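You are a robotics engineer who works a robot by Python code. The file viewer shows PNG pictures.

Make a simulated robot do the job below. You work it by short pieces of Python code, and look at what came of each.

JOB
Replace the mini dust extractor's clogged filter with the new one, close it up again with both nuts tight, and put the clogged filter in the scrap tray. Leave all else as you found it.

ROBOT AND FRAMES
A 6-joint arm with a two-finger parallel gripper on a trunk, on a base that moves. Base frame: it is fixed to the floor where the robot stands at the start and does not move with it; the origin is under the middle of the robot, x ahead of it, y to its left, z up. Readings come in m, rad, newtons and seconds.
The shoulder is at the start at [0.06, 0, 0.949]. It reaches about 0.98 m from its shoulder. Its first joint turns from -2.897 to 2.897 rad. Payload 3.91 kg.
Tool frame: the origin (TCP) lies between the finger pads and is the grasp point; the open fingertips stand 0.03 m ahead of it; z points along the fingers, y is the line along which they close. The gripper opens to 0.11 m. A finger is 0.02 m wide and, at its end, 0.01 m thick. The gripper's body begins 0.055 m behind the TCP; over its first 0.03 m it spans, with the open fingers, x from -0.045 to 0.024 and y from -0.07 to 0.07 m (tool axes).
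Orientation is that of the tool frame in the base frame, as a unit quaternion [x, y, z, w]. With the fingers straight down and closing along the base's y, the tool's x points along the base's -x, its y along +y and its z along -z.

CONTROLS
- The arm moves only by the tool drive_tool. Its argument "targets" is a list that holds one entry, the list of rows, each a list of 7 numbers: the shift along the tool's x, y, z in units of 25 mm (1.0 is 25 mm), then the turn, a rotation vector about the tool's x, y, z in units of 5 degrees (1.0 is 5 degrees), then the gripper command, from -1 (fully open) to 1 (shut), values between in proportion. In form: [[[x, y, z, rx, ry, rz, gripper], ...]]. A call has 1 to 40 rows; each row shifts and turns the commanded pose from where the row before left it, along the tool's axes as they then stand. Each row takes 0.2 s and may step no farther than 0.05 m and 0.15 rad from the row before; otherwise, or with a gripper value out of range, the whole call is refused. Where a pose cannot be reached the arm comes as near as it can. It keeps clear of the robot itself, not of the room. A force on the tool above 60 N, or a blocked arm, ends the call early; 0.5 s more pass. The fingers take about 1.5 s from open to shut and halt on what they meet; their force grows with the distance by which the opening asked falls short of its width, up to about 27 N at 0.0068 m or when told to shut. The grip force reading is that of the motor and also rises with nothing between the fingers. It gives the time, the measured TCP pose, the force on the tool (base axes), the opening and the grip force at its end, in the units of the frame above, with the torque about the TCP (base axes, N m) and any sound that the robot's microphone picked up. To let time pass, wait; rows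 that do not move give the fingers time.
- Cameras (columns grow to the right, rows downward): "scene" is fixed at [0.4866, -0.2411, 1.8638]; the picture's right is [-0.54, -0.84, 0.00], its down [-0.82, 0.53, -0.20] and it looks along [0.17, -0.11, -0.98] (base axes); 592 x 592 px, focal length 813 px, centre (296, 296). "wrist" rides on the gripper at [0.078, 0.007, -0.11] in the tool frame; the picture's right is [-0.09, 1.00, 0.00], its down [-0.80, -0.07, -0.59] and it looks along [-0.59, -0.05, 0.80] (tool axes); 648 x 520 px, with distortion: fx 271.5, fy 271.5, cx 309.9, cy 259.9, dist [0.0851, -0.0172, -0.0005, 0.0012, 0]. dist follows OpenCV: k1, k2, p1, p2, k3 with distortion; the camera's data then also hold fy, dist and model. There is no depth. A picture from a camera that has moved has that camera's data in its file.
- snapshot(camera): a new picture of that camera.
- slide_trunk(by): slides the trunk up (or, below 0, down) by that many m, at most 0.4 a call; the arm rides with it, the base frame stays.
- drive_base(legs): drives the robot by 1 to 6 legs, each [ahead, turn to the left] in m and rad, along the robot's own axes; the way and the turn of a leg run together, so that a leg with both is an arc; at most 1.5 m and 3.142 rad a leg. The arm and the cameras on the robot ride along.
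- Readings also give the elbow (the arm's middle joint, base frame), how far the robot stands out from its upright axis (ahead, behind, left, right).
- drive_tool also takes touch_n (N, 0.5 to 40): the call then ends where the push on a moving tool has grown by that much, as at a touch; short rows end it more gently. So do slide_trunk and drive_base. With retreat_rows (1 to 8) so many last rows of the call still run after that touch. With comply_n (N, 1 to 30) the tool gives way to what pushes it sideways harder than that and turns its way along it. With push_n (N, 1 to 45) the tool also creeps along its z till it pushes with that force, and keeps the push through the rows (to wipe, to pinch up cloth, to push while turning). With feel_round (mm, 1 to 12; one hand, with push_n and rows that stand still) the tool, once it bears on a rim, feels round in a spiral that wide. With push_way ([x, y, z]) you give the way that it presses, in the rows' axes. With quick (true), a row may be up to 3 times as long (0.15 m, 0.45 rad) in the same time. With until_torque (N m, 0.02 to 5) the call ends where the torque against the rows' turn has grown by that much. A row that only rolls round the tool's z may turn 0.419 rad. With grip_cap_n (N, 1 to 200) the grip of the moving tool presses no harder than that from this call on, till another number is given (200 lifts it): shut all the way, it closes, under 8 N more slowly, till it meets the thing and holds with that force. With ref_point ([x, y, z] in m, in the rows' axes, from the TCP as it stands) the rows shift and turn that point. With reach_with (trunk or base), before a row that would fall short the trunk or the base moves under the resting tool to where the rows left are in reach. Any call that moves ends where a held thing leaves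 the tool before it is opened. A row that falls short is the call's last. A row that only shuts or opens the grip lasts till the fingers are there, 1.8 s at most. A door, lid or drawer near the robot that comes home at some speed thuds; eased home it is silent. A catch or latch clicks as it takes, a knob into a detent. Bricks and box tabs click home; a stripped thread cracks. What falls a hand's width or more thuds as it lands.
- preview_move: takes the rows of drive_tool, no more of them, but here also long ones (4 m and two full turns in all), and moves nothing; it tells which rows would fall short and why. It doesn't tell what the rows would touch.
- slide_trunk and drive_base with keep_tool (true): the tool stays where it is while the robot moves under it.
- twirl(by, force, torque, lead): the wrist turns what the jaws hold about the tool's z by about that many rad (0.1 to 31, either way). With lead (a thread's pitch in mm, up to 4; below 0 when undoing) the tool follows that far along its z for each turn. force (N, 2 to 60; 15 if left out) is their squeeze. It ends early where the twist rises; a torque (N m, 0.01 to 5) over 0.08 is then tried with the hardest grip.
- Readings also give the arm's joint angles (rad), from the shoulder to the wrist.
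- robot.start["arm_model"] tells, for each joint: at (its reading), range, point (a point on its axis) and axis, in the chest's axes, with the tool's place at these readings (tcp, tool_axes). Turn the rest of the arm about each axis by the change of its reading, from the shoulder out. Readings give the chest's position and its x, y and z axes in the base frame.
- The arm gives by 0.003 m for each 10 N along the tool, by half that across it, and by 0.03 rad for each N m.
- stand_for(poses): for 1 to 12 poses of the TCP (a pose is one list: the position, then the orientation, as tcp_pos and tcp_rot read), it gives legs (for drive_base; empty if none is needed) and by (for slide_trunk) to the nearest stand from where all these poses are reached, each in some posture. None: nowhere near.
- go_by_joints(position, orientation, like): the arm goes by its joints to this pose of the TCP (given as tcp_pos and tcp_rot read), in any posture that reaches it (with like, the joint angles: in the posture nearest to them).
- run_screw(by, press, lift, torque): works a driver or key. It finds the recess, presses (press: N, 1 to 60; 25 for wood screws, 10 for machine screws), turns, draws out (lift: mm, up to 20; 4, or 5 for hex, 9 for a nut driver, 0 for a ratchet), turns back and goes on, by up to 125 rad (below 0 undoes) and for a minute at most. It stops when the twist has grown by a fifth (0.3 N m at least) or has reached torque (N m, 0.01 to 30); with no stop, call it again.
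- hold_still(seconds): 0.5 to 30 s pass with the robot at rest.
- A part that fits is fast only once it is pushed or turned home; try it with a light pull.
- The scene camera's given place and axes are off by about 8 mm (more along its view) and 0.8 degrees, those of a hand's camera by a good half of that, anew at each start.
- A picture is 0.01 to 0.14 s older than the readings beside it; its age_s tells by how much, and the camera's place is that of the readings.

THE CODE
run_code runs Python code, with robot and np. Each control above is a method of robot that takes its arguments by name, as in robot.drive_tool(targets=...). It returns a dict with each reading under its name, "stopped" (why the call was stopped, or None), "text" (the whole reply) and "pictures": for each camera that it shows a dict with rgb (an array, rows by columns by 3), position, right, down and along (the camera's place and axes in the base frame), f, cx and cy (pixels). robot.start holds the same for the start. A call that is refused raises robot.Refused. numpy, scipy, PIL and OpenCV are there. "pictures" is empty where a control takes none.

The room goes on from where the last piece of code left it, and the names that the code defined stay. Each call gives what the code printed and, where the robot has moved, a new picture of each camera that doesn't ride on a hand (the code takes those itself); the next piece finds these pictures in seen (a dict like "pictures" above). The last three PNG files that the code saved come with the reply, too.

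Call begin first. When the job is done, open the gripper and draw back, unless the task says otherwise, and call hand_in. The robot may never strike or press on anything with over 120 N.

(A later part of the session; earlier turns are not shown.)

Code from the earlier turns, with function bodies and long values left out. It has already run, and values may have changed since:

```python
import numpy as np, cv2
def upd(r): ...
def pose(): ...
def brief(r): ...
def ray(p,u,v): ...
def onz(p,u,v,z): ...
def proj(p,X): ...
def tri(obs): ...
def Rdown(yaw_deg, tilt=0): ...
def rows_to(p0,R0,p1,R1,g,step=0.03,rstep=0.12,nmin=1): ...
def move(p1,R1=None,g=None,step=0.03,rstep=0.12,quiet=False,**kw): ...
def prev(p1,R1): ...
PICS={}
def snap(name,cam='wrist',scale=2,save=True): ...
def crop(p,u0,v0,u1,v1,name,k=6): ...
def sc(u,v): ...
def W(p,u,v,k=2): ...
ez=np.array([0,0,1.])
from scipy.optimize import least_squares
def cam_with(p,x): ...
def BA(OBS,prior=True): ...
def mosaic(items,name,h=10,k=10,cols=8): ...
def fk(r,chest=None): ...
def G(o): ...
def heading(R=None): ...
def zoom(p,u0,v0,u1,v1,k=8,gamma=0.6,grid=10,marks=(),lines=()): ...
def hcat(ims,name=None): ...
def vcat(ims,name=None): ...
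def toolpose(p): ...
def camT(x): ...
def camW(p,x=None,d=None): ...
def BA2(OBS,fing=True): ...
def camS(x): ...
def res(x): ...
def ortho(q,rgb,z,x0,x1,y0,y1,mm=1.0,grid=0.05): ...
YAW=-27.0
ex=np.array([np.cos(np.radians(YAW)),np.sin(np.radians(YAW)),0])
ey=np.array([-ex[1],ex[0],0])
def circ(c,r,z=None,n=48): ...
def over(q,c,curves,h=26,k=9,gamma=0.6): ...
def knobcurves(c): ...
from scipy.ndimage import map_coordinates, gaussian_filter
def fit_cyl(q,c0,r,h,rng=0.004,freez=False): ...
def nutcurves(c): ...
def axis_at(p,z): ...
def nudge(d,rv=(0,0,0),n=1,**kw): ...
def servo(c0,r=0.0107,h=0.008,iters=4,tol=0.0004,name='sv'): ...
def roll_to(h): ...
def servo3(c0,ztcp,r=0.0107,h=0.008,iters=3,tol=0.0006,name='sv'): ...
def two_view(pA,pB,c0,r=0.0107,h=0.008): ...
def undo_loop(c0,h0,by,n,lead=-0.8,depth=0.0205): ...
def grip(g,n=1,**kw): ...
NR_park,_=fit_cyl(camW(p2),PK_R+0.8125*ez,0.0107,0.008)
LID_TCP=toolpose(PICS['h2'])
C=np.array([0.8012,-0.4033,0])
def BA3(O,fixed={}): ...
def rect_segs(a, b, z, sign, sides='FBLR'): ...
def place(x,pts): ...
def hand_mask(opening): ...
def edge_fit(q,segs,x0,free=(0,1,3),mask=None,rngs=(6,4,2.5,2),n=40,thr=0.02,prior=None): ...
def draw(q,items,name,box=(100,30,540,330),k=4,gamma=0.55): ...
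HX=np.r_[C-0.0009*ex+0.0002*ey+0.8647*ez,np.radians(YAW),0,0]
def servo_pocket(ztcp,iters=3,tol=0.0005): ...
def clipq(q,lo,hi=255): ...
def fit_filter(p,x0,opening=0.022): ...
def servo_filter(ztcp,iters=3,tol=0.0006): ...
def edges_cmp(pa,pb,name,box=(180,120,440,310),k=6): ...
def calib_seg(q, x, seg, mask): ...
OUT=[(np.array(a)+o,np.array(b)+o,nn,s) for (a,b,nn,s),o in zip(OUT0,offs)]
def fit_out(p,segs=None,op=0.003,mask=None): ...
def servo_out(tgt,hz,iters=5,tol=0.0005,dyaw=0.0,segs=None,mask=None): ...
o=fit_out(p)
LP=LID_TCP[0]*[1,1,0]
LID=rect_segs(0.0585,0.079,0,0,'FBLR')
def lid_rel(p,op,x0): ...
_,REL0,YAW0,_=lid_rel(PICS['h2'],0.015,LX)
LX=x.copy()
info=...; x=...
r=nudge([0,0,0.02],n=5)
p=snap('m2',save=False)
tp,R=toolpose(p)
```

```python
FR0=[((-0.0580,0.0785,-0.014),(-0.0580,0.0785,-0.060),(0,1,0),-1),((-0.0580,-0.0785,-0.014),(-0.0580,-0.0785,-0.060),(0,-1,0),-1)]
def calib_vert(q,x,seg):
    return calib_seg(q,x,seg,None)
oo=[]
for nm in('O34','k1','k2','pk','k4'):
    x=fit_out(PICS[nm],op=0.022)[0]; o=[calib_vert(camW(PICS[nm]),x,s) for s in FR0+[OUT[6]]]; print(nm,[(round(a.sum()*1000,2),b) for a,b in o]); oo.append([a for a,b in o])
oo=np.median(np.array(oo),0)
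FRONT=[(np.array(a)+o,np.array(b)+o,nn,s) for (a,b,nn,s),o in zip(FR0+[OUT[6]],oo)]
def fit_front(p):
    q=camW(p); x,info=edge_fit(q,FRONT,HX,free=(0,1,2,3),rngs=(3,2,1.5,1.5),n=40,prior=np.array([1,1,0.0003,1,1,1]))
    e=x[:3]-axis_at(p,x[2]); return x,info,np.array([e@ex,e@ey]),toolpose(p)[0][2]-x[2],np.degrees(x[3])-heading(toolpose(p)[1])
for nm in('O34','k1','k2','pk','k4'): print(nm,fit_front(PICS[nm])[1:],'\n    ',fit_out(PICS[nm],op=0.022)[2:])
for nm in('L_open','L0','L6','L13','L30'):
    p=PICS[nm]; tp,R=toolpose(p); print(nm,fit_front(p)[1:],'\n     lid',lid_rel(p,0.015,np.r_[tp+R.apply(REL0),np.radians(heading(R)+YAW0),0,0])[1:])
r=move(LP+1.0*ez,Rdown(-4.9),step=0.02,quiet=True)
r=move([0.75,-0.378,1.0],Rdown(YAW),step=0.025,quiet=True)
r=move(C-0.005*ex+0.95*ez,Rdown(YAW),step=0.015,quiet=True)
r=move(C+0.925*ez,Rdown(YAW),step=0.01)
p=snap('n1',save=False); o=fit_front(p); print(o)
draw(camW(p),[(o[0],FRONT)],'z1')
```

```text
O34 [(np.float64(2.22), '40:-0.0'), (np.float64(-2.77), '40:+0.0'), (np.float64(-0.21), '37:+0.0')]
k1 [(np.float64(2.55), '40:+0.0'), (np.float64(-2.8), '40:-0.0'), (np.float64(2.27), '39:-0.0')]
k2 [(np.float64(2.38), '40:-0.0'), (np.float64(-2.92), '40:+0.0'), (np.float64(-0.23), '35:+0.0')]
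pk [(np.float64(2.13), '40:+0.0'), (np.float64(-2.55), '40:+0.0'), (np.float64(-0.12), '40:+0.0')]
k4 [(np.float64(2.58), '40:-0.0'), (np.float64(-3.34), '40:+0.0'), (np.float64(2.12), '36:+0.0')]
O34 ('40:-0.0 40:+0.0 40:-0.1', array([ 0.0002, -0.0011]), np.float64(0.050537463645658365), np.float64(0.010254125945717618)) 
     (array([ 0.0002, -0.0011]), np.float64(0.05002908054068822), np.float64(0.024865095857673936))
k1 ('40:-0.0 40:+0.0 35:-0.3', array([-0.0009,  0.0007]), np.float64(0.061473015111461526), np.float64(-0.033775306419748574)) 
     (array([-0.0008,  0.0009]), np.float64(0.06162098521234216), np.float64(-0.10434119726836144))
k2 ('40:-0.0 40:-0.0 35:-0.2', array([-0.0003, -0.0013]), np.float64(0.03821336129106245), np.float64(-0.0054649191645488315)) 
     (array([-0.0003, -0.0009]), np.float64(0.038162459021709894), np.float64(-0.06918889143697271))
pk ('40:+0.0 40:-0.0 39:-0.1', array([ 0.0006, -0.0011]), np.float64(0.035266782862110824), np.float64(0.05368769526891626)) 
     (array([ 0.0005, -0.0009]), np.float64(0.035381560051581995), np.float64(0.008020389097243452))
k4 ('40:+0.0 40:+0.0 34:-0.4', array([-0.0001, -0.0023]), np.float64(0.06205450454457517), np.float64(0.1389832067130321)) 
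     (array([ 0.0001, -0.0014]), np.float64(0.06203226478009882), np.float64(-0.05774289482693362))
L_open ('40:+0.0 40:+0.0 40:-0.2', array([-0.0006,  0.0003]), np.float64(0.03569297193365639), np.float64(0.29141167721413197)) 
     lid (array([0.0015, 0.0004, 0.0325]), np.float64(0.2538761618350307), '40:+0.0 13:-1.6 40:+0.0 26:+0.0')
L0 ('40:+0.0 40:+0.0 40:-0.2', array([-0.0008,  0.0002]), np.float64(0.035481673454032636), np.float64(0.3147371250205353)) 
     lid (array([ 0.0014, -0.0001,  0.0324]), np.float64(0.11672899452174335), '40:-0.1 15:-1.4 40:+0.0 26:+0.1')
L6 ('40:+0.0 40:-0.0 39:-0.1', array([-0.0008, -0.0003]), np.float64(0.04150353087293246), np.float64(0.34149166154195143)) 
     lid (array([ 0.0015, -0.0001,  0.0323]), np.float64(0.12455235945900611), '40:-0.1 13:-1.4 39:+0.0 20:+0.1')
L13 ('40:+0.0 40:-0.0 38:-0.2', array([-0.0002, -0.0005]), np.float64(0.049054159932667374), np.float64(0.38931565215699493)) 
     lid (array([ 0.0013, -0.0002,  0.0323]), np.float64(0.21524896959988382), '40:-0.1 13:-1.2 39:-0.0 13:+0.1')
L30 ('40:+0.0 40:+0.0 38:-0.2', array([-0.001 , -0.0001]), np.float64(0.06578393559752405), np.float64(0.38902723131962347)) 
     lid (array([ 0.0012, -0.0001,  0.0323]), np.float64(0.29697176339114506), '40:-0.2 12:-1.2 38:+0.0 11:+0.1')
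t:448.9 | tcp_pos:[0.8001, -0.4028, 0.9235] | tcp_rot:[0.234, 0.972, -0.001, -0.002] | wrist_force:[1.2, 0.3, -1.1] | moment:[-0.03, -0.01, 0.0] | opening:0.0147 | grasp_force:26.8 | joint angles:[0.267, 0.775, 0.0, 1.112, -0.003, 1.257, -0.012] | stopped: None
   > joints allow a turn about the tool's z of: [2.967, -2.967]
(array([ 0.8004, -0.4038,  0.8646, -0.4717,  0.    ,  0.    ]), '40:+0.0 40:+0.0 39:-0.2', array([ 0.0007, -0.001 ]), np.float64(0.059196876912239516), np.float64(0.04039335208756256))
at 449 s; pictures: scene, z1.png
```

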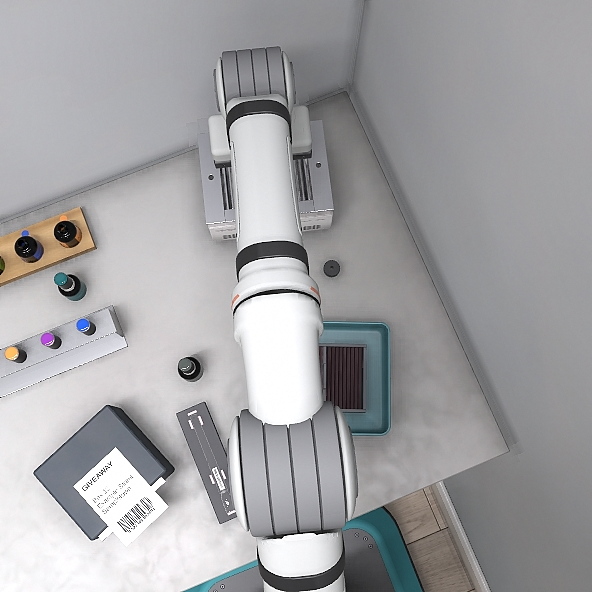

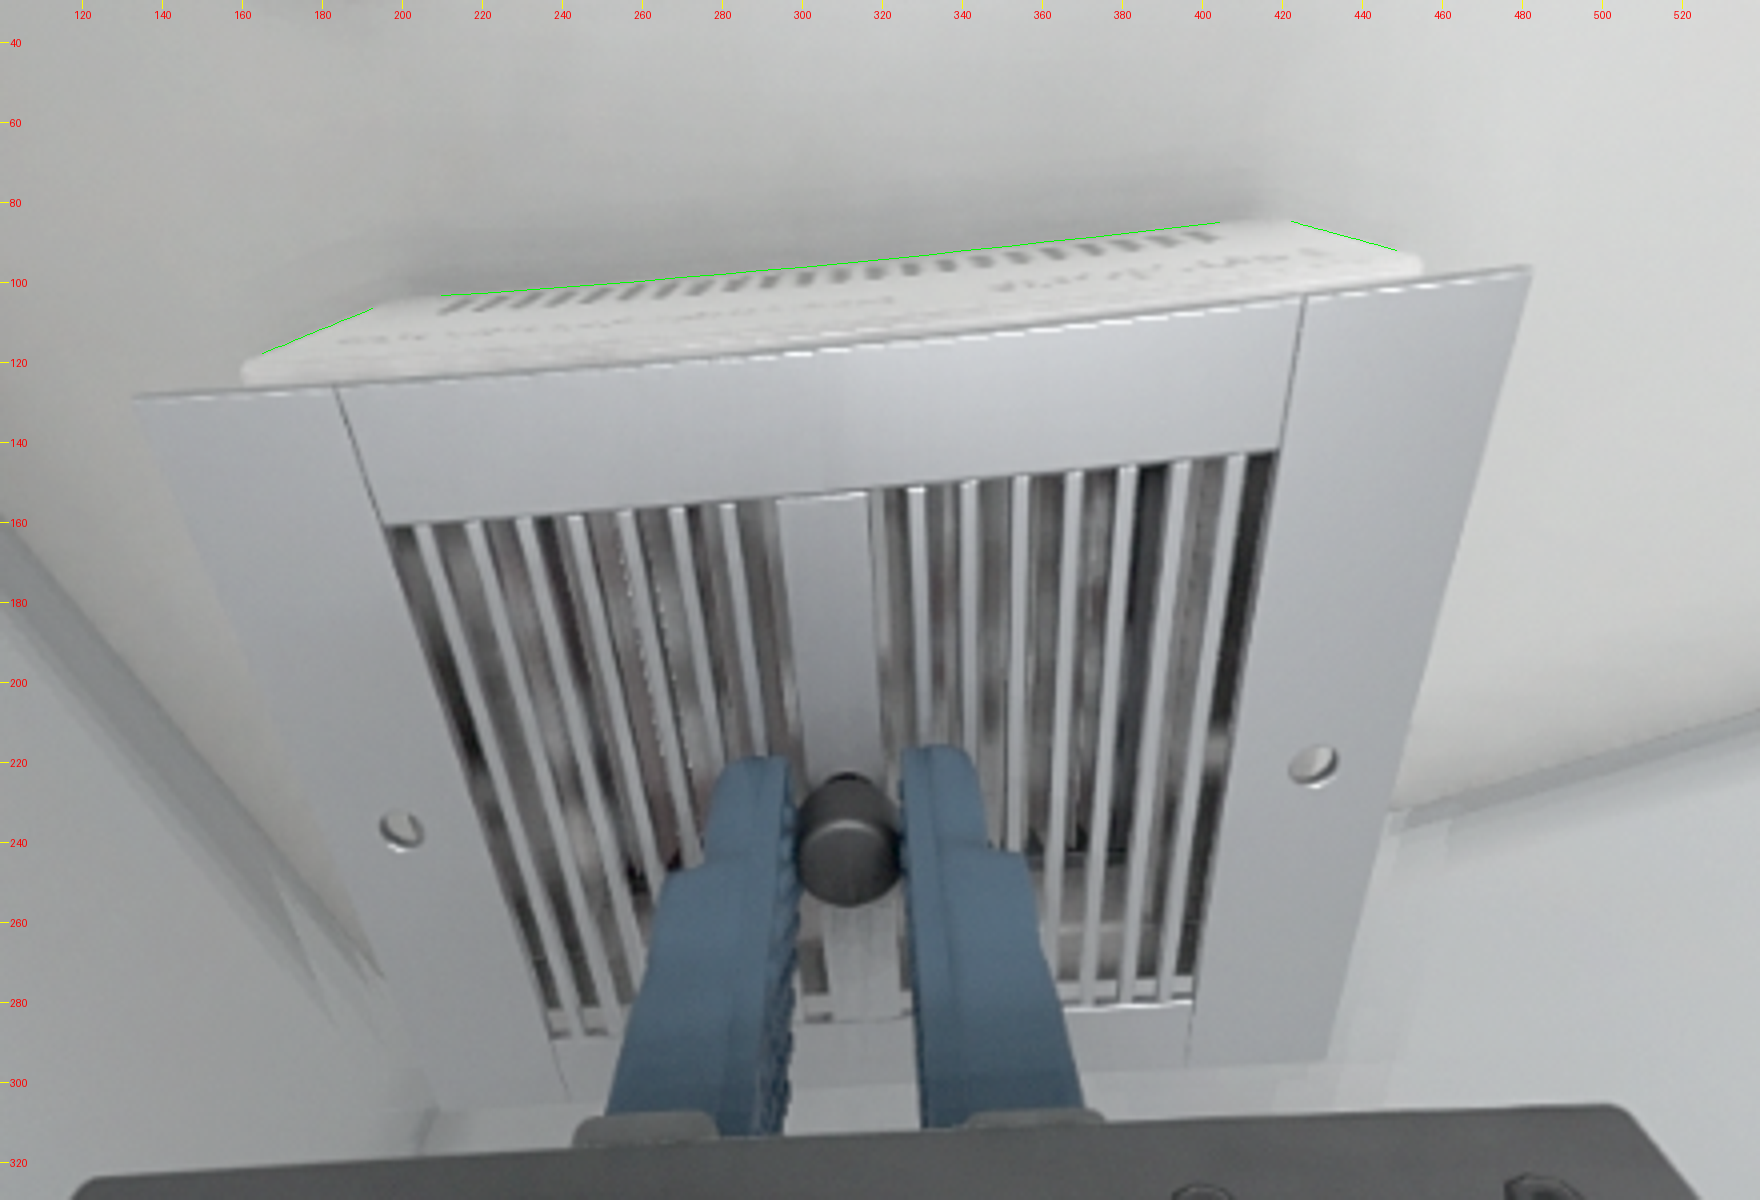

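```python
def servo_front(tgt,hz,iters=6,tol=0.00045,dyaw=0.05):
    for i in range(iters+1):
        p=snap('sv',save=False); x,info,e,h,dy=fit_front(p); e=e-tgt; dy-=dyaw
        print('  ',info,'err mm',(e*1000).round(2),'h %.4f'%h,'yaw %.2f'%dy)
        if (np.abs(e).max()<tol and abs(h-hz)<0.0015 and abs(dy)<0.2) or i==iters: break
        nudge((e[0]*ex+e[1]*ey)*0.7+(hz-h)*0.9*ez,(0,0,np.radians(dy)*0.7),n=2)
    return x,p,e,h
x,p,e,h=servo_front(np.array([-0.0005,0.0001]),0.0505)
r=nudge([0,0,-0.009],n=12,touch_n=2.0); brief(r)
p=snap('n2',save=False); o=fit_front(p); print(o)
draw(camW(p),[(o[0],FRONT)],'z1')
```

```text
40:-0.0 40:+0.0 39:-0.2 err mm [ 1.24 -1.1 ] h 0.0592 yaw 0.00
   40:-0.0 40:-0.0 38:-0.2 err mm [0.79 0.04] h 0.0507 yaw -0.05
   40:+0.0 40:-0.0 40:-0.1 err mm [-0.33 -0.72] h 0.0515 yaw -0.01
   40:+0.0 40:+0.0 39:-0.3 err mm [0.68 0.3 ] h 0.0505 yaw -0.03
   40:+0.0 40:+0.1 37:-0.2 err mm [-0.92  0.24] h 0.0506 yaw 0.00
   40:+0.1 40:+0.1 40:-0.2 err mm [-0.02 -1.05] h 0.0509 yaw 0.01
   40:+0.1 40:+0.0 38:-0.3 err mm [-0.41 -0.16] h 0.0493 yaw 0.03
t:455.6 | tcp_pos:[0.8026, -0.4035, 0.9054] | tcp_rot:[0.234, 0.972, -0.001, -0.001] | wrist_force:[0.1, -0.1, -0.7] | moment:[0.01, -0.04, 0.0] | opening:0.0147 | grasp_force:26.7 | joint angles:[0.267, 0.791, 0.0, 1.131, -0.003, 1.222, -0.012] | stopped: None
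   > joints allow a turn about the tool's z of: [2.967, -2.967]
(array([ 0.8011, -0.4035,  0.8646, -0.4717,  0.    ,  0.    ]), '40:+0.0 40:+0.0 40:-0.2', array([-0.0005, -0.0003]), np.float64(0.041077066202840684), np.float64(-0.00755055061853227))
at 456 s; pictures: scene, z1.png
```

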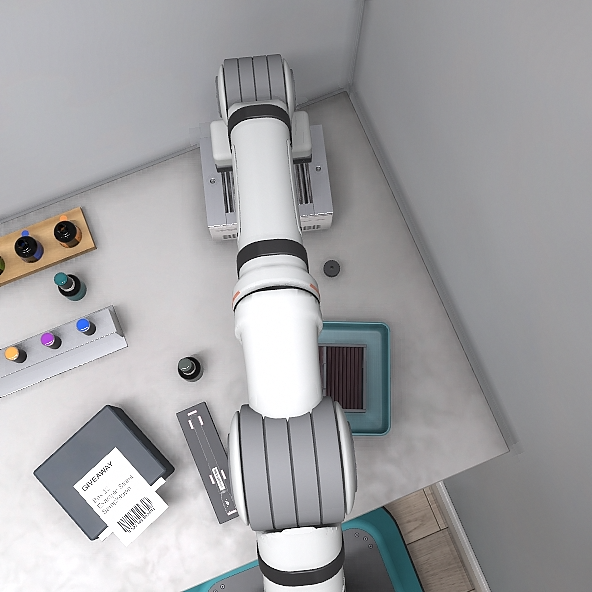

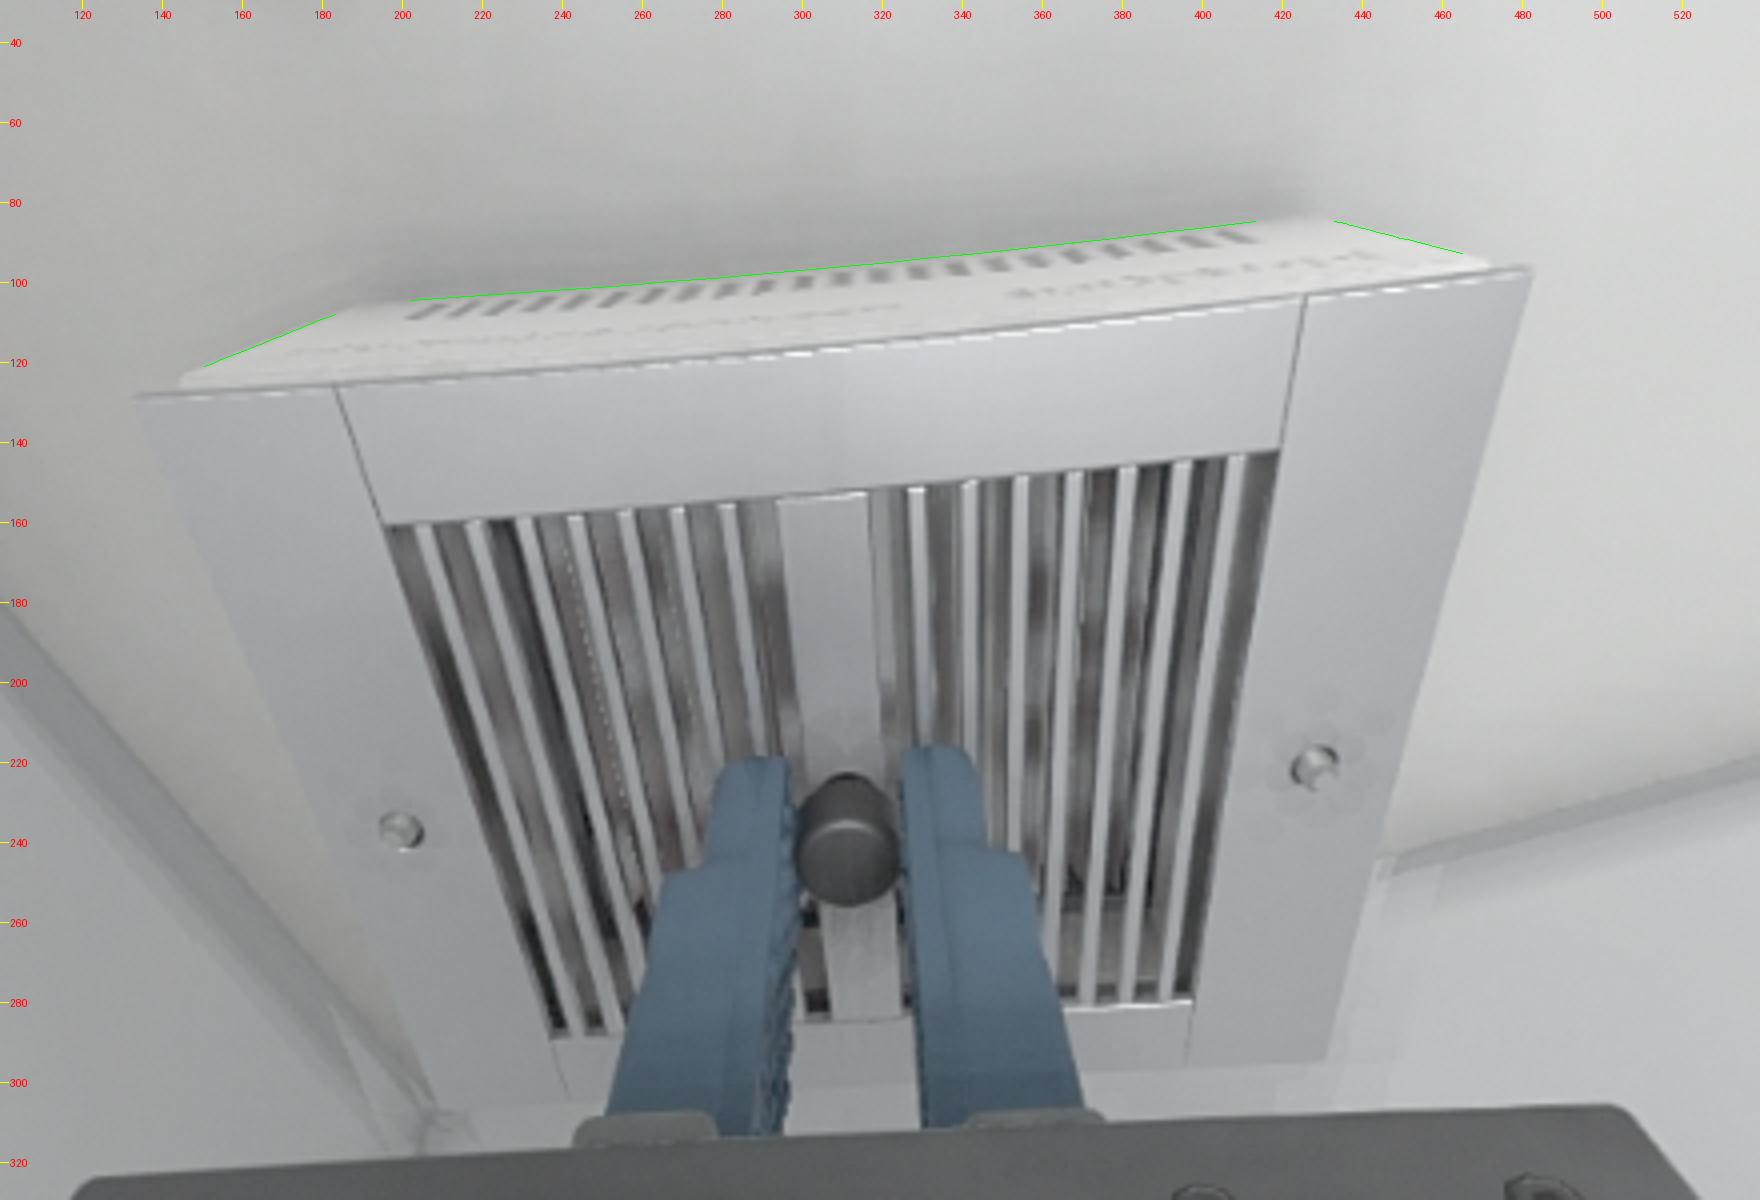

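```python
r=nudge([0,0,-0.009],n=14,touch_n=3.0); brief(r)
p=snap('n3',save=False); print(fit_front(p))
r=grip(G(0.036),2); brief(r)
r=nudge([0,0,0.034],n=4); p=snap('n4',save=False); print(fit_front(p))
tp,R=toolpose(p); print(lid_rel(p,0.036,np.r_[C[:2]-0.001*ex[:2],0.8677,np.radians(YAW),0,0]), lid_rel(PICS['g2'],0.036,np.r_[C[:2]-0.001*ex[:2],0.8677,np.radians(YAW),0,0]))
zoom(p,140,70,480,300,5).save('z1.png')
```

```text
t:458.9 | tcp_pos:[0.8018, -0.4039, 0.9003] | tcp_rot:[0.234, 0.972, 0.0, -0.002] | wrist_force:[0.0, 0.0, 0.8] | moment:[-0.01, -0.02, 0.0] | opening:0.0147 | grasp_force:27.0 | joint angles:[0.269, 0.799, 0.0, 1.134, 0.0, 1.211, -0.014] | stopped: stopped in row 14: the force on the tool changed by as much as was asked; the commanded pose now lies on the row's line, as far along as the tool got
   > joints allow a turn about the tool's z of: [2.967, -2.967]
   > stopped in row 14: the force on the tool changed by as much as was asked; the commanded pose now lies on the row's line, as far along as the tool got
(array([ 0.801 , -0.4036,  0.8647, -0.4717,  0.    ,  0.    ]), '40:+0.0 40:-0.0 38:-0.2', array([-0.0011, -0.0005]), np.float64(0.03548048158829742), np.float64(0.012555760782795744))
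t:459.9 | tcp_pos:[0.802, -0.4039, 0.9] | tcp_rot:[0.234, 0.972, 0.0, -0.002] | wrist_force:[-0.6, 1.1, 0.1] | moment:[-0.02, -0.04, 0.01] | opening:0.0357 | grasp_force:0.0 | joint angles:[0.269, 0.799, 0.0, 1.133, 0.0, 1.211, -0.014] | stopped: None
   > mean force: [0.05, -0.01, 0.18]
   > joints allow a turn about the tool's z of: [2.967, -2.967]
(array([ 0.8016, -0.4041,  0.8646, -0.4723,  0.    ,  0.    ]), '40:+0.0 40:-0.0 31:-0.4', array([-0.0004,  0.0004]), np.float64(0.0698520714404981), np.float64(0.001734489530651473))
(array([ 0.8019, -0.4039,  0.8676, -0.4771,  0.    ,  0.    ]), array([0.0001, 0.0007, 0.0669]), np.float64(-0.2740071622961153), '40:-0.2 9:-1.0 38:+0.0 7:+0.3') (array([ 0.7997, -0.403 ,  0.8683, -0.4754,  0.    ,  0.    ]), array([-0.0011,  0.0001,  0.0671]), np.float64(0.020941614879507853), '40:-0.0 6:-1.2 36:+0.1 6:+0.1')
at 461 s; pictures: scene, z1.png
```

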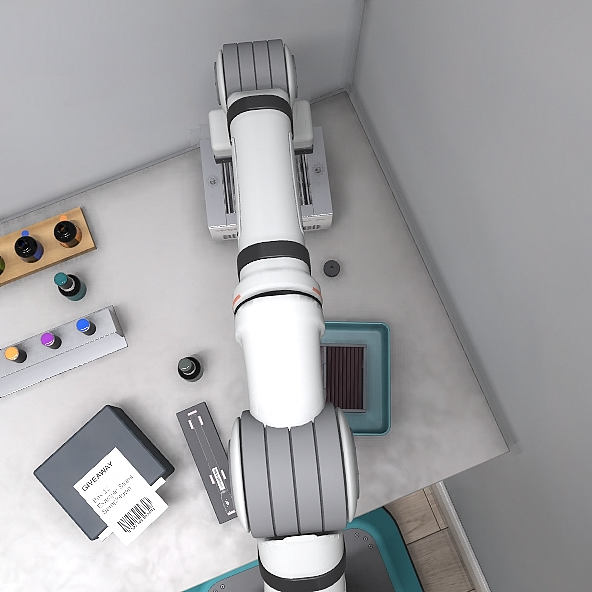

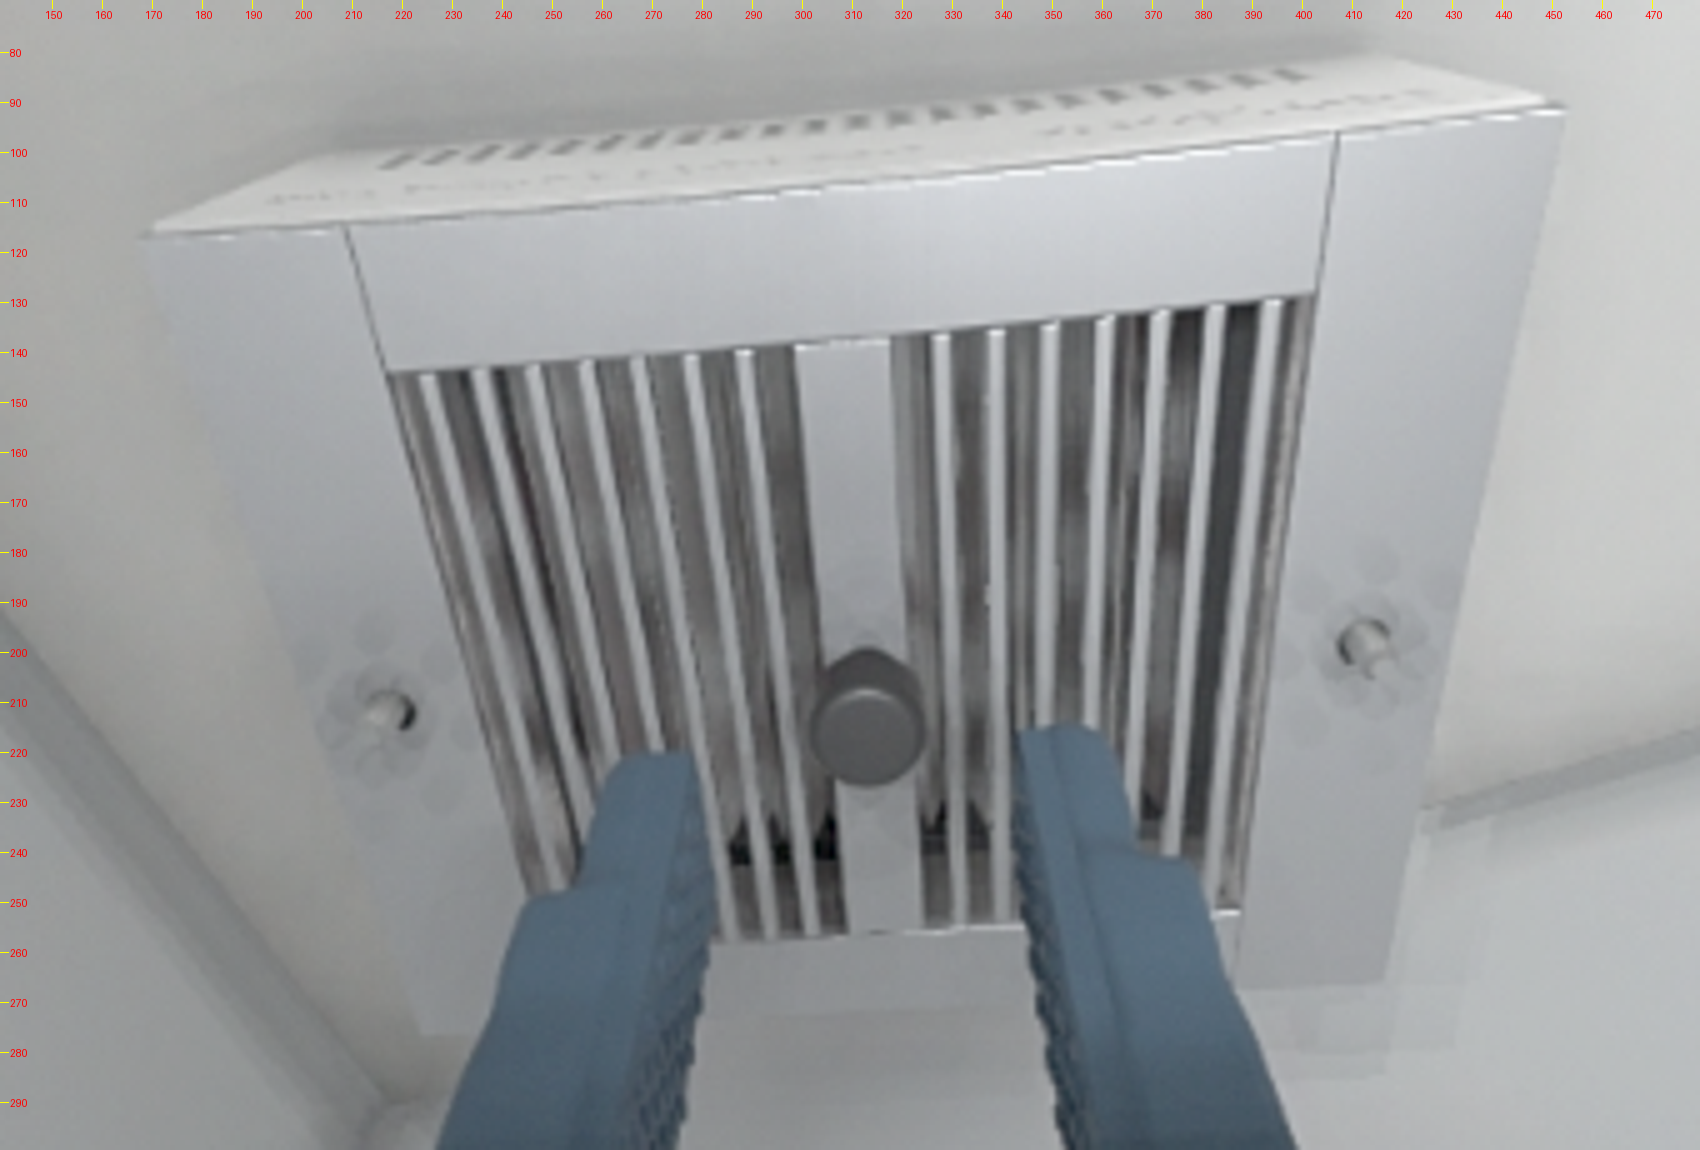

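```python
GR=rect_segs(0.0437,0.0553,0,1,'F')+[((-0.04,0.0553,0),(0.03,0.0553,0),(0,1,0),1),((-0.04,-0.0553,0),(0.03,-0.0553,0),(0,-1,0),1),
    ((-0.042,0.005,0),(-0.016,0.005,0),(0,1,0),-1),((-0.042,-0.005,0),(-0.016,-0.005,0),(0,-1,0),-1)]
LX2=np.r_[0.8012,-0.4036,0.8677,np.radians(YAW-0.2),0,0]
sR=np.array([0.7704,-0.4633,0.877]); sL=np.array([0.8316,-0.3433,0.877])
ims=[]
for nm,s_ in(('sL',sL),('sR',sR)):
    move([s_[0],s_[1],0.935],Rdown(YAW),quiet=True); move([s_[0],s_[1],0.914],Rdown(YAW),step=0.008,quiet=True)
    p=snap(nm,save=False); q=camW(p)
    x,info=edge_fit(q,GR,LX2,free=(0,1,2,3),mask=hand_mask(0.036),rngs=(3,2,1.5,1.5),prior=np.array([1,1,0.0003,1,1,1])); print(nm,x,info)
    ims.append(hcat([draw(q,[(x,GR)],None,box=(60,60,560,320),k=2),over(q,s_,[circ(s_,0.002),circ(s_,0.0025,0.8677)],h=18,k=14,gamma=1.5)]))
    nudge([0,0,0.02],n=2)
vcat(ims,'z1')
```

```text
sL [ 0.8018 -0.4036  0.8669 -0.4697  0.      0.    ] 40:-0.0 40:-0.1 40:+0.2 0:+0.0 40:-0.3
sR [ 0.8022 -0.4032  0.8683 -0.4795  0.      0.    ] 38:+0.0 40:+0.3 40:-0.2 40:-0.6 0:+0.0
at 467 s; pictures: scene, z1.png
```

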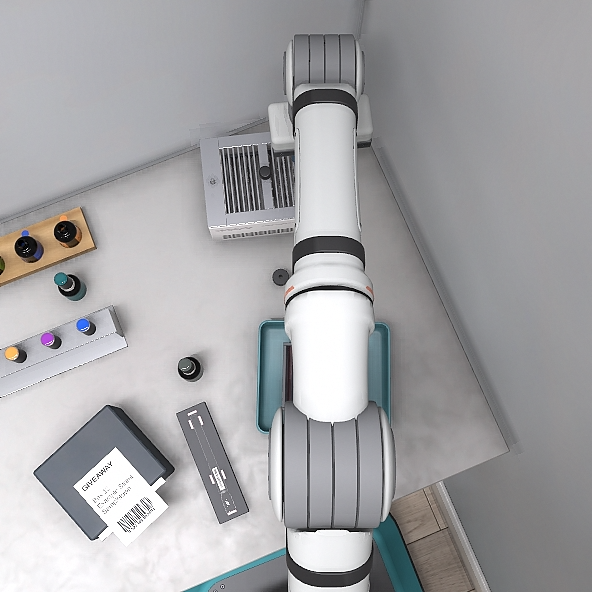

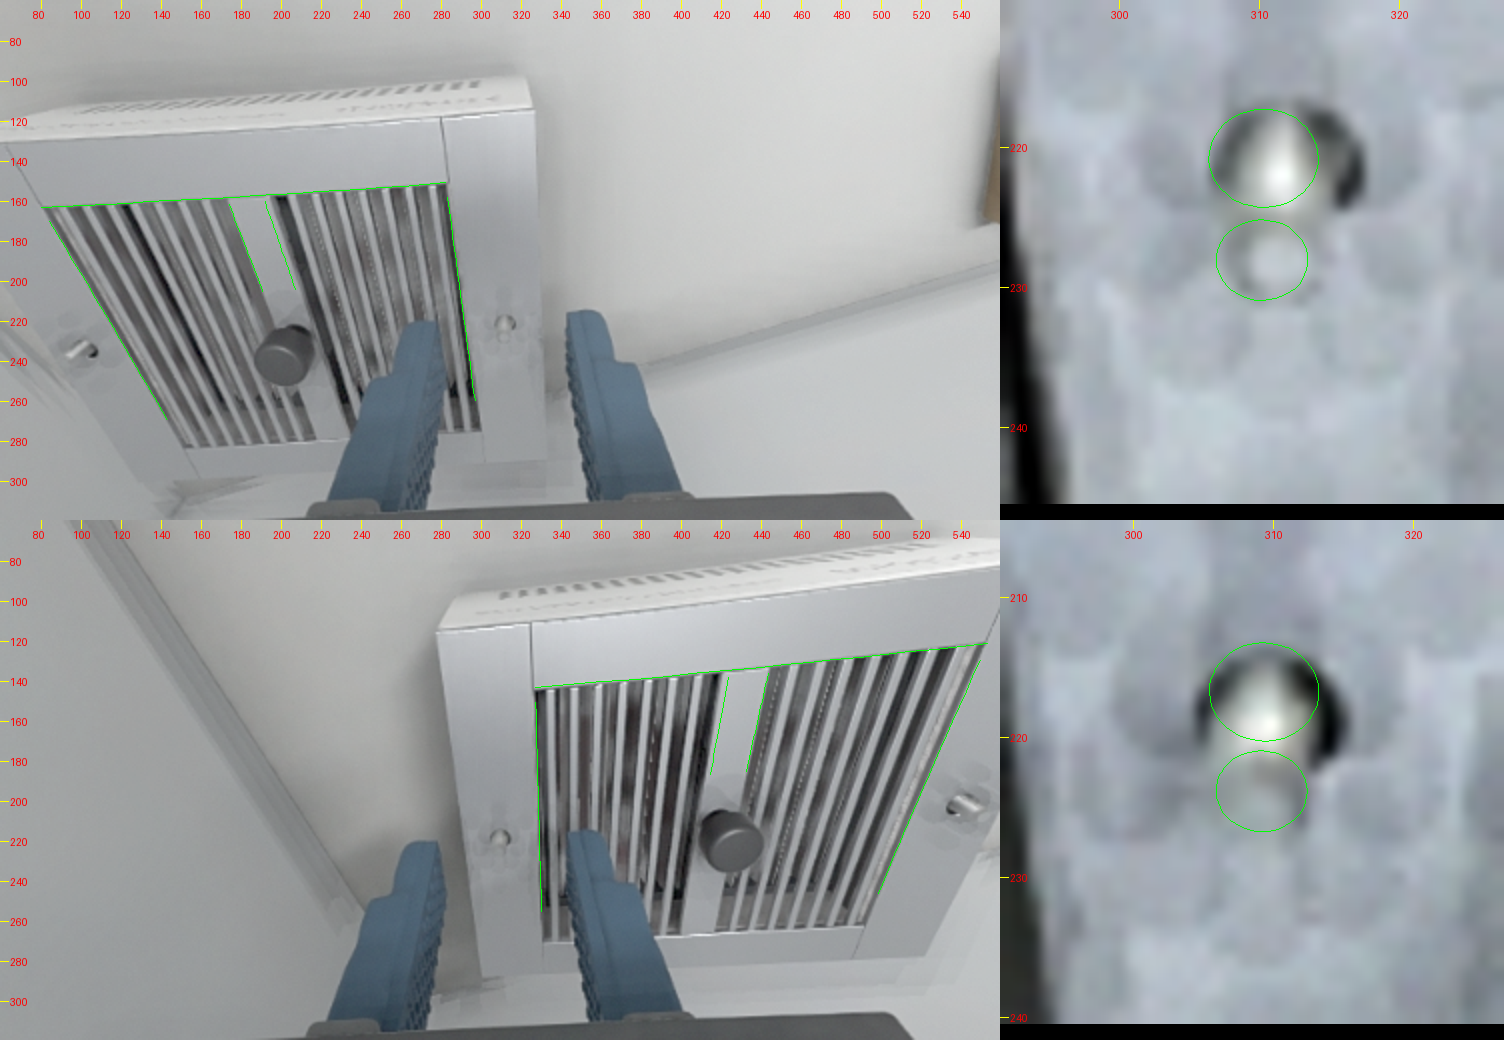

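```python
def lid_align(pref,p,op,dref=None,zs=0.0004,free=(0,1,2,3)):
    # finds the correction (dx,dy,dz,dyaw) of p's tool pose that makes the lid look as in pref
    qa=camW(pref,d=dref); gx,gy=np.meshgrid(np.arange(-0.060,0.05,0.0007),np.arange(-0.081,0.081,0.0005))
    gx=gx.ravel();gy=gy.ravel(); keep=np.ones(gx.size,bool)
    for cy,r_ in((0,0.018),(0.067,0.022),(-0.067,0.022)): keep&=np.hypot(gx-0.004,gy-cy)>r_
    X=np.array([0.8012,-0.4036,0.8677])+gx[keep,None]*ex+gy[keep,None]*ey
    def feat(rgb):
        g=np.log(rgb.astype(float).mean(2)+20); return gaussian_filter(g,0.9)-gaussian_filter(g,4)
    A=feat(pref['rgb']);B=feat(p['rgb']); Ua=proj(qa,X); Ub=proj(camW(p,d=np.zeros(6)),X)
    m=cv2.dilate(hand_mask(0.036)|hand_mask(op)|hand_mask(0.008),np.ones((9,9),'uint8')); ok=np.ones(len(X),bool)
    for U in(Ua,Ub):
        ok&=(U[:,0]>6)&(U[:,0]<640)&(U[:,1]>6)&(U[:,1]<510); ok&=m[np.clip(U[:,1].astype(int),0,519),np.clip(U[:,0].astype(int),0,647)]==0
    X=X[ok]; a=map_coordinates(A,[Ua[ok,1],Ua[ok,0]],order=1)
    def res(d):
        U=proj(camW(p,d=np.r_[d[:3],0,0,-d[3]]),X); return map_coordinates(B,[U[:,1],U[:,0]],order=1)-a
    cand=[np.array([dx*ex[0]+dy*ey[0],dx*ex[1]+dy*ey[1],0,0]) for dx in(-.0015,0,.0015) for dy in np.arange(-.002,.0021,.001)]
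    d0=min(cand,key=lambda d:np.abs(res(d)).mean())
    s=least_squares(lambda d:res(d/1000),d0*1000+1e-3,loss='soft_l1',f_scale=0.05,diff_step=None,jac='3-point')
    d=s.x/1000; return np.r_[d[:3],0,0,-d[3]], np.corrcoef(a,a+s.fun)[0,1]
for nm in('sL','sR'):
    d,cc=lid_align(PICS['n4'],PICS[nm],0.036); PICS[nm]['d']=d; print(nm,d,cc)
xh=fit_front(PICS['n4'])[0]; print(xh)
ims=[]
for nm in('pk','k4'):
    q=camW(PICS[nm]); x=fit_out(PICS[nm],op=0.022)[0]
    ims+=[over(q,place(x,[0,sy*0.0671,0.008])[0],[circ(place(x,[0,sy*0.0671,0])[0],0.0025),circ(place(x,[0,sy*0.0671,0.012])[0],0.0018)],h=14,k=14,gamma=1.2) for sy in(-1,1)]
SR=place(xh,[0,-0.0671,0.012])[0]; SL=place(xh,[0,0.0671,0.012])[0]; print(SR,SL)
im2=[over(camW(PICS[nm]),s_-[0,0,0.004],[circ(s_,0.0025,0.8677),circ(s_,0.0018)],h=14,k=14,gamma=1.2) for nm in('sR','sL') for s_ in(SR,SL)]
vcat([hcat(ims),hcat(im2)],'z1')
```

```text
sL [ 0.0004 -0.0016 -0.0002  0.      0.     -0.0006] 0.8070749590578662
sR [ 0.0008 -0.0003 -0.0009  0.      0.     -0.0008] 0.8771673466755683
[ 0.8016 -0.4041  0.8646 -0.4723  0.      0.    ]
[ 0.771  -0.4638  0.8766] [ 0.8321 -0.3443  0.8766]
at 467 s; pictures: z1.png
```

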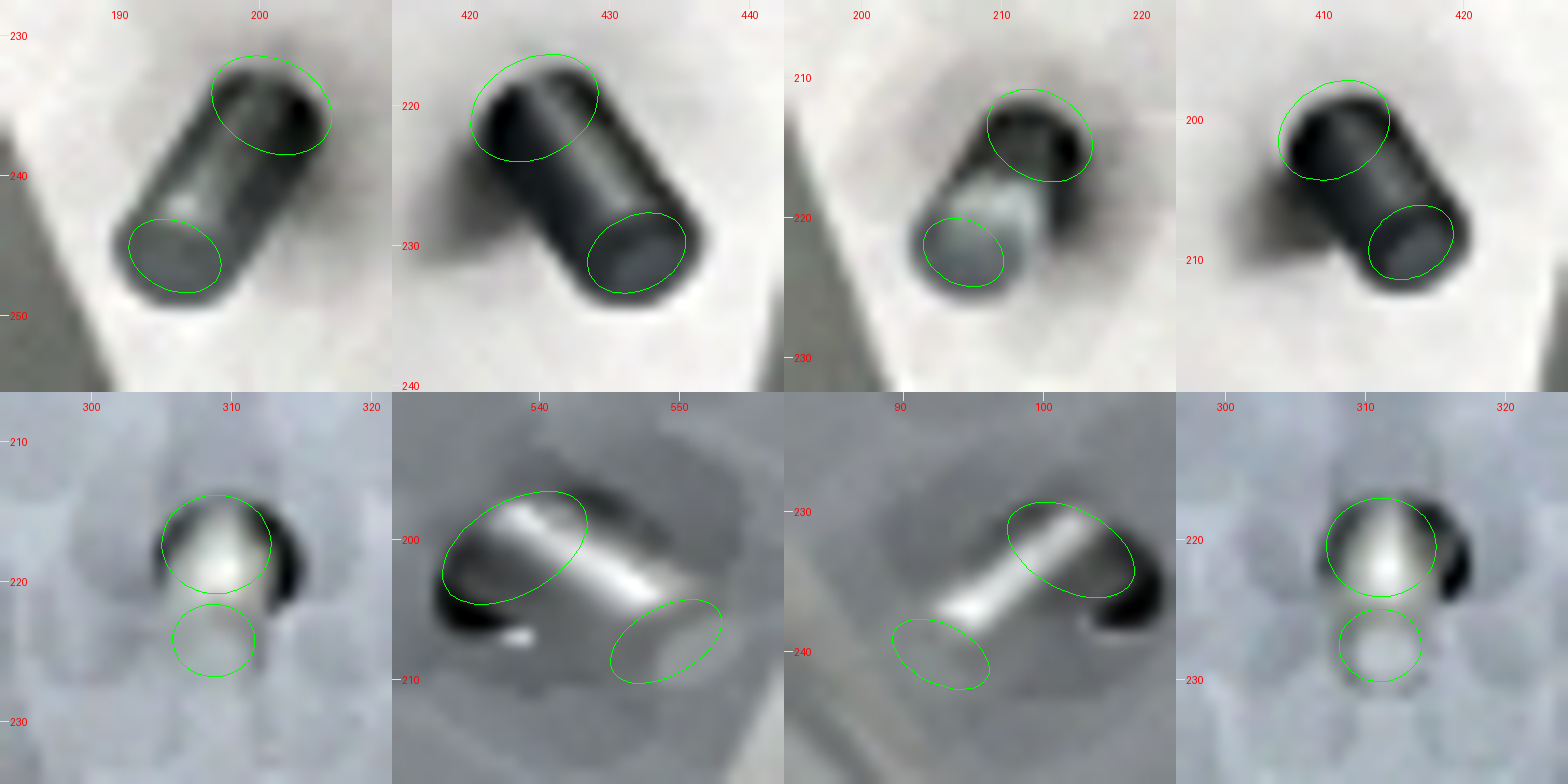

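```python
SR=SR+0.00035*ex+0.0002*ey; SL=SL+0.00035*ex
def pick_nut(c0):
    move([pose()[0][0],pose()[0][1],0.95],quiet=True)
    move([c0[0],c0[1],0.95],Rdown(YAW),g=G(0.036),quiet=True)
    move([c0[0],c0[1],0.85],Rdown(YAW),step=0.02,quiet=True)
    c,p,q=servo3(c0,0.849,iters=2,tol=0.001)
    r=nudge([0,0,-0.0155],n=6,touch_n=3)
    c,p,q=servo3(c,0.833,iters=4,tol=0.0005)
    tp,R=toolpose(p); rel=R.inv().apply(c-tp); print('rel before',rel)
    r=grip(1.0,1,grip_cap_n=15); r=grip(1.0,3); brief(r)
    r=nudge([0,0,0.03],n=4)
    p=snap('held',save=False); tp,R=toolpose(p); c,s_=fit_cyl(camW(p),tp+R.apply(rel),0.0107,0.008,rng=0.0016); rel2=R.inv().apply(c-tp); print('rel held',rel2,s_)
    over(camW(p),c,nutcurves(c),h=30,k=12).save('z1.png')
    return rel2
NREL=pick_nut(NR_park)
```

```text
seen [ 0.663  -0.4168  0.8125] score 0.39 err mm [-1.7  1.7 -1.3]
  seen [ 0.6636 -0.4157  0.8125] score 0.37 err mm [-0.1  0.4  0.9]
  seen [ 0.6643 -0.4151  0.8125] score 0.31 err mm [-0.5  0.3  0.7]
  seen [ 0.6629 -0.4165  0.8125] score 0.33 err mm [ 0.2 -0.3 -0.2]
rel before [-0.0003 -0.0002  0.0207]
t:475.1 | tcp_pos:[0.6633, -0.4162, 0.8338] | tcp_rot:[0.234, 0.972, 0.003, 0.001] | wrist_force:[0.3, 0.5, 0.2] | moment:[0.01, -0.02, 0.03] | opening:0.02 | grasp_force:15.8 | joint angles:[0.407, 0.602, 0.0, 1.696, 0.007, 0.841, -0.155] | stopped: None
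   > mean force: [-0.34, 0.03, 0.1]
   > joints allow a turn about the tool's z of: [3.142, -2.793]
rel held [-0.0003  0.0002  0.0207] 0.4725265997858969
at 476 s; pictures: scene, z1.png
```

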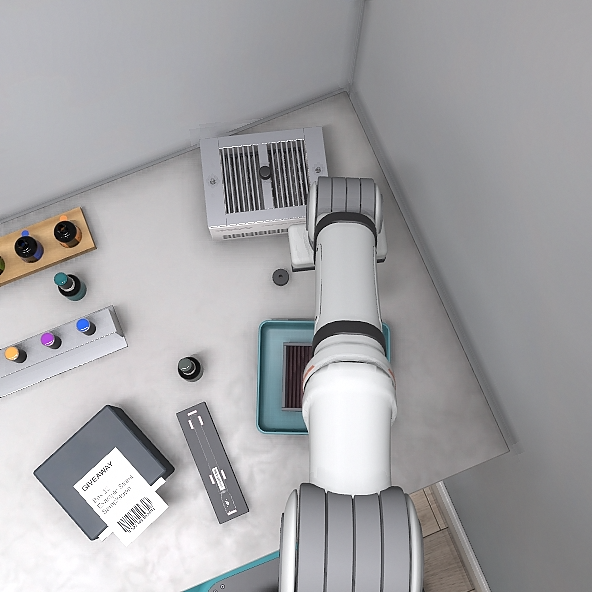

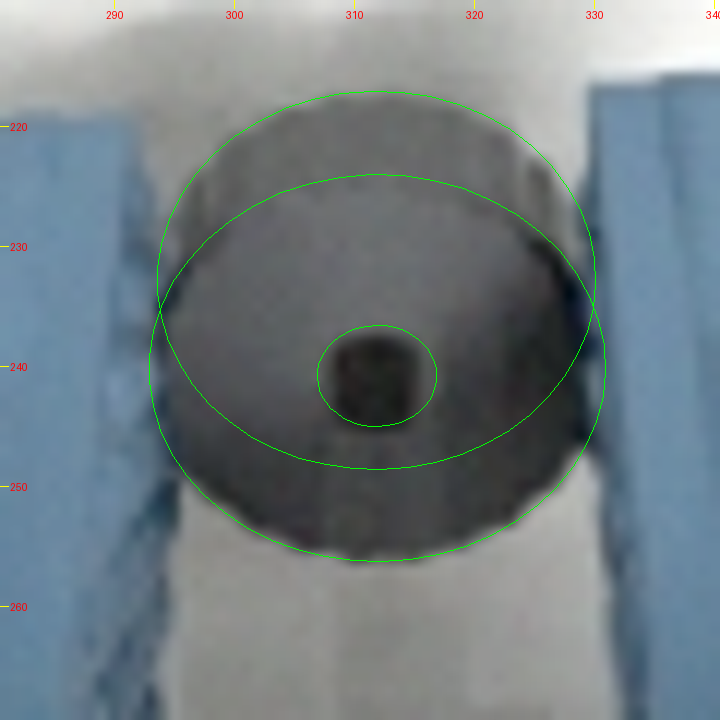

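```python
def servo_stud(ref,S_,rel,gap=0.0025,iters=6,tol=0.0004):
    for i in range(iters+1):
        p=snap('sv',save=False); d,cc=lid_align(PICS[ref],p,0.02); tp,R=toolpose(p); tp=tp+d[:3]
        b=tp+R.apply(rel+[0,0,0.0125]); e=S_+[0,0,gap]-b
        print('   cc %.2f'%cc,'d',(d*1000).round(1),'err mm',(e*1000).round(2))
        if (np.linalg.norm(e[:2])<tol and abs(e[2])<0.0012) or i==iters: break
        nudge(e*0.65,n=2)
    return e
def nut_state(ref,S_,rel):
    p=snap('sv',save=False); d,cc=lid_align(PICS[ref],p,0.02); tp,R=toolpose(p); tp=tp+d[:3]; b=tp+R.apply(rel+[0,0,0.0125])
    print('cc %.2f'%cc,'nut bottom rel. stud tip mm',((b-S_)*1000).round(2)); return p
move([pose()[0][0],pose()[0][1],0.94],quiet=True)
move([SR[0],SR[1],0.94],Rdown(YAW),quiet=True)
move([SR[0],SR[1],0.915],Rdown(YAW),step=0.008,quiet=True)
e=servo_stud('sR',SR,NREL)
r=nudge([e[0]*0.5,e[1]*0.5,-0.012],n=20,touch_n=2.0); brief(r)
p=nut_state('sR',SR,NREL)
zoom(p,260,190,370,280,9).save('z1.png')
```

```text
cc 0.99 d [-0.  -0.   0.4  0.   0.   0.1] err mm [-0.92 -0.43 -1.36]
   cc 0.99 d [ 1.1 -0.2  0.3  0.   0.  -0.6] err mm [ 0.16 -0.08 -0.94]
t:482.1 | tcp_pos:[0.7701, -0.4656, 0.9109] | tcp_rot:[0.234, 0.972, -0.002, -0.001] | wrist_force:[0.4, 0.1, 0.6] | moment:[0.03, -0.02, 0.0] | opening:0.02 | grasp_force:15.3 | joint angles:[0.37, 0.799, 0.0, 1.101, -0.003, 1.241, -0.113] | stopped: stopped in row 5: the force on the tool changed by as much as was asked; the commanded pose now lies on the row's line, as far along as the tool got
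   > joints allow a turn about the tool's z of: [2.967, -2.793]
   > stopped in row 5: the force on the tool changed by as much as was asked; the commanded pose now lies on the row's line, as far along as the tool got
cc 0.99 nut bottom rel. stud tip mm [-0.31 -0.44  1.5 ]
at 482 s; pictures: scene, z1.png
```

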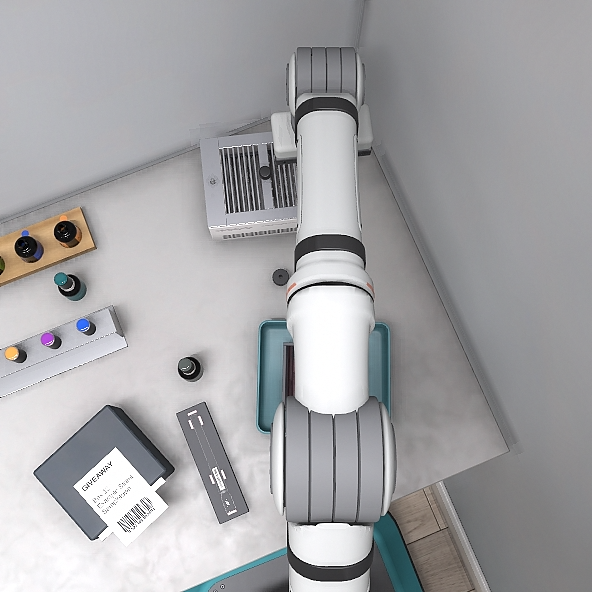

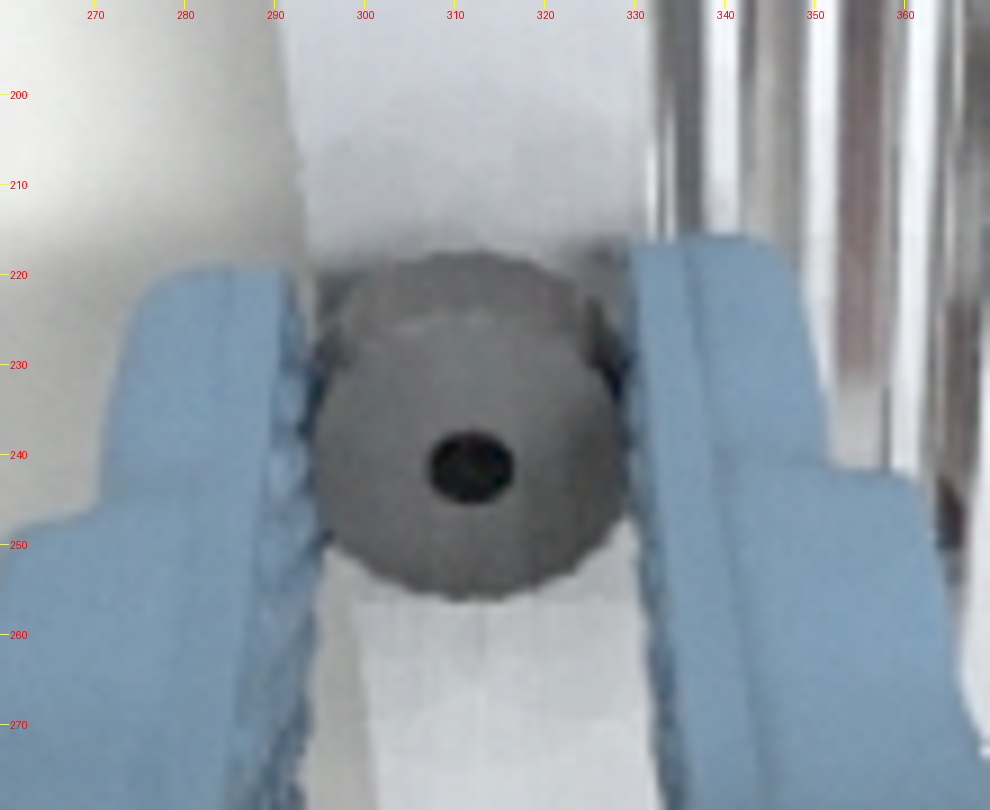

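```python
r=upd(robot.drive_tool(targets=[[[0,0,0,0,0,0,1.0]]*5],push_n=6,feel_round=2,grip_cap_n=200)); print(r['text'])
p=nut_state('sR',SR,NREL)
zoom(p,260,190,370,280,9).save('z1.png')
```

```text
t: 499.8
tcp_pos: [0.7638, -0.4636, 0.9032]
tcp_rot: [0.273, 0.962, -0.002, -0.005]
wrist_force: [-0.3, 1.1, 0.7]
mean force: [0.39, -0.25, 5.09]
moment: [-0.08, -0.07, -0.02]
opening: 0.0197
grasp_force: 25.7
joint angles: [0.374, 0.792, 0.0, 1.134, -0.005, 1.222, -0.033]
elbow: [0.466, -0.2645, 1.2017]
joints allow a turn about the tool's z of: [2.967, -2.967]
the tool went since the first touch: [-0.0061, 0.0004, -0.0004]
trunk travel left (down, up): [-0.374, 0.236]
robot x, y, heading: [0.1485, -0.0782, -0.214]
stands out: [0.736, 0.26, 0.263, 0.306]
chest position: [0.1497, -0.0776, 0.9476]
chest axes: [[0.9767, -0.2144, 0.0], [0.2144, 0.9767, 0.0], [0.0, 0.0, 1.0]]
cc 0.98 nut bottom rel. stud tip mm [-0.03  0.38 -5.98]
at 500 s; pictures: scene, z1.png
```

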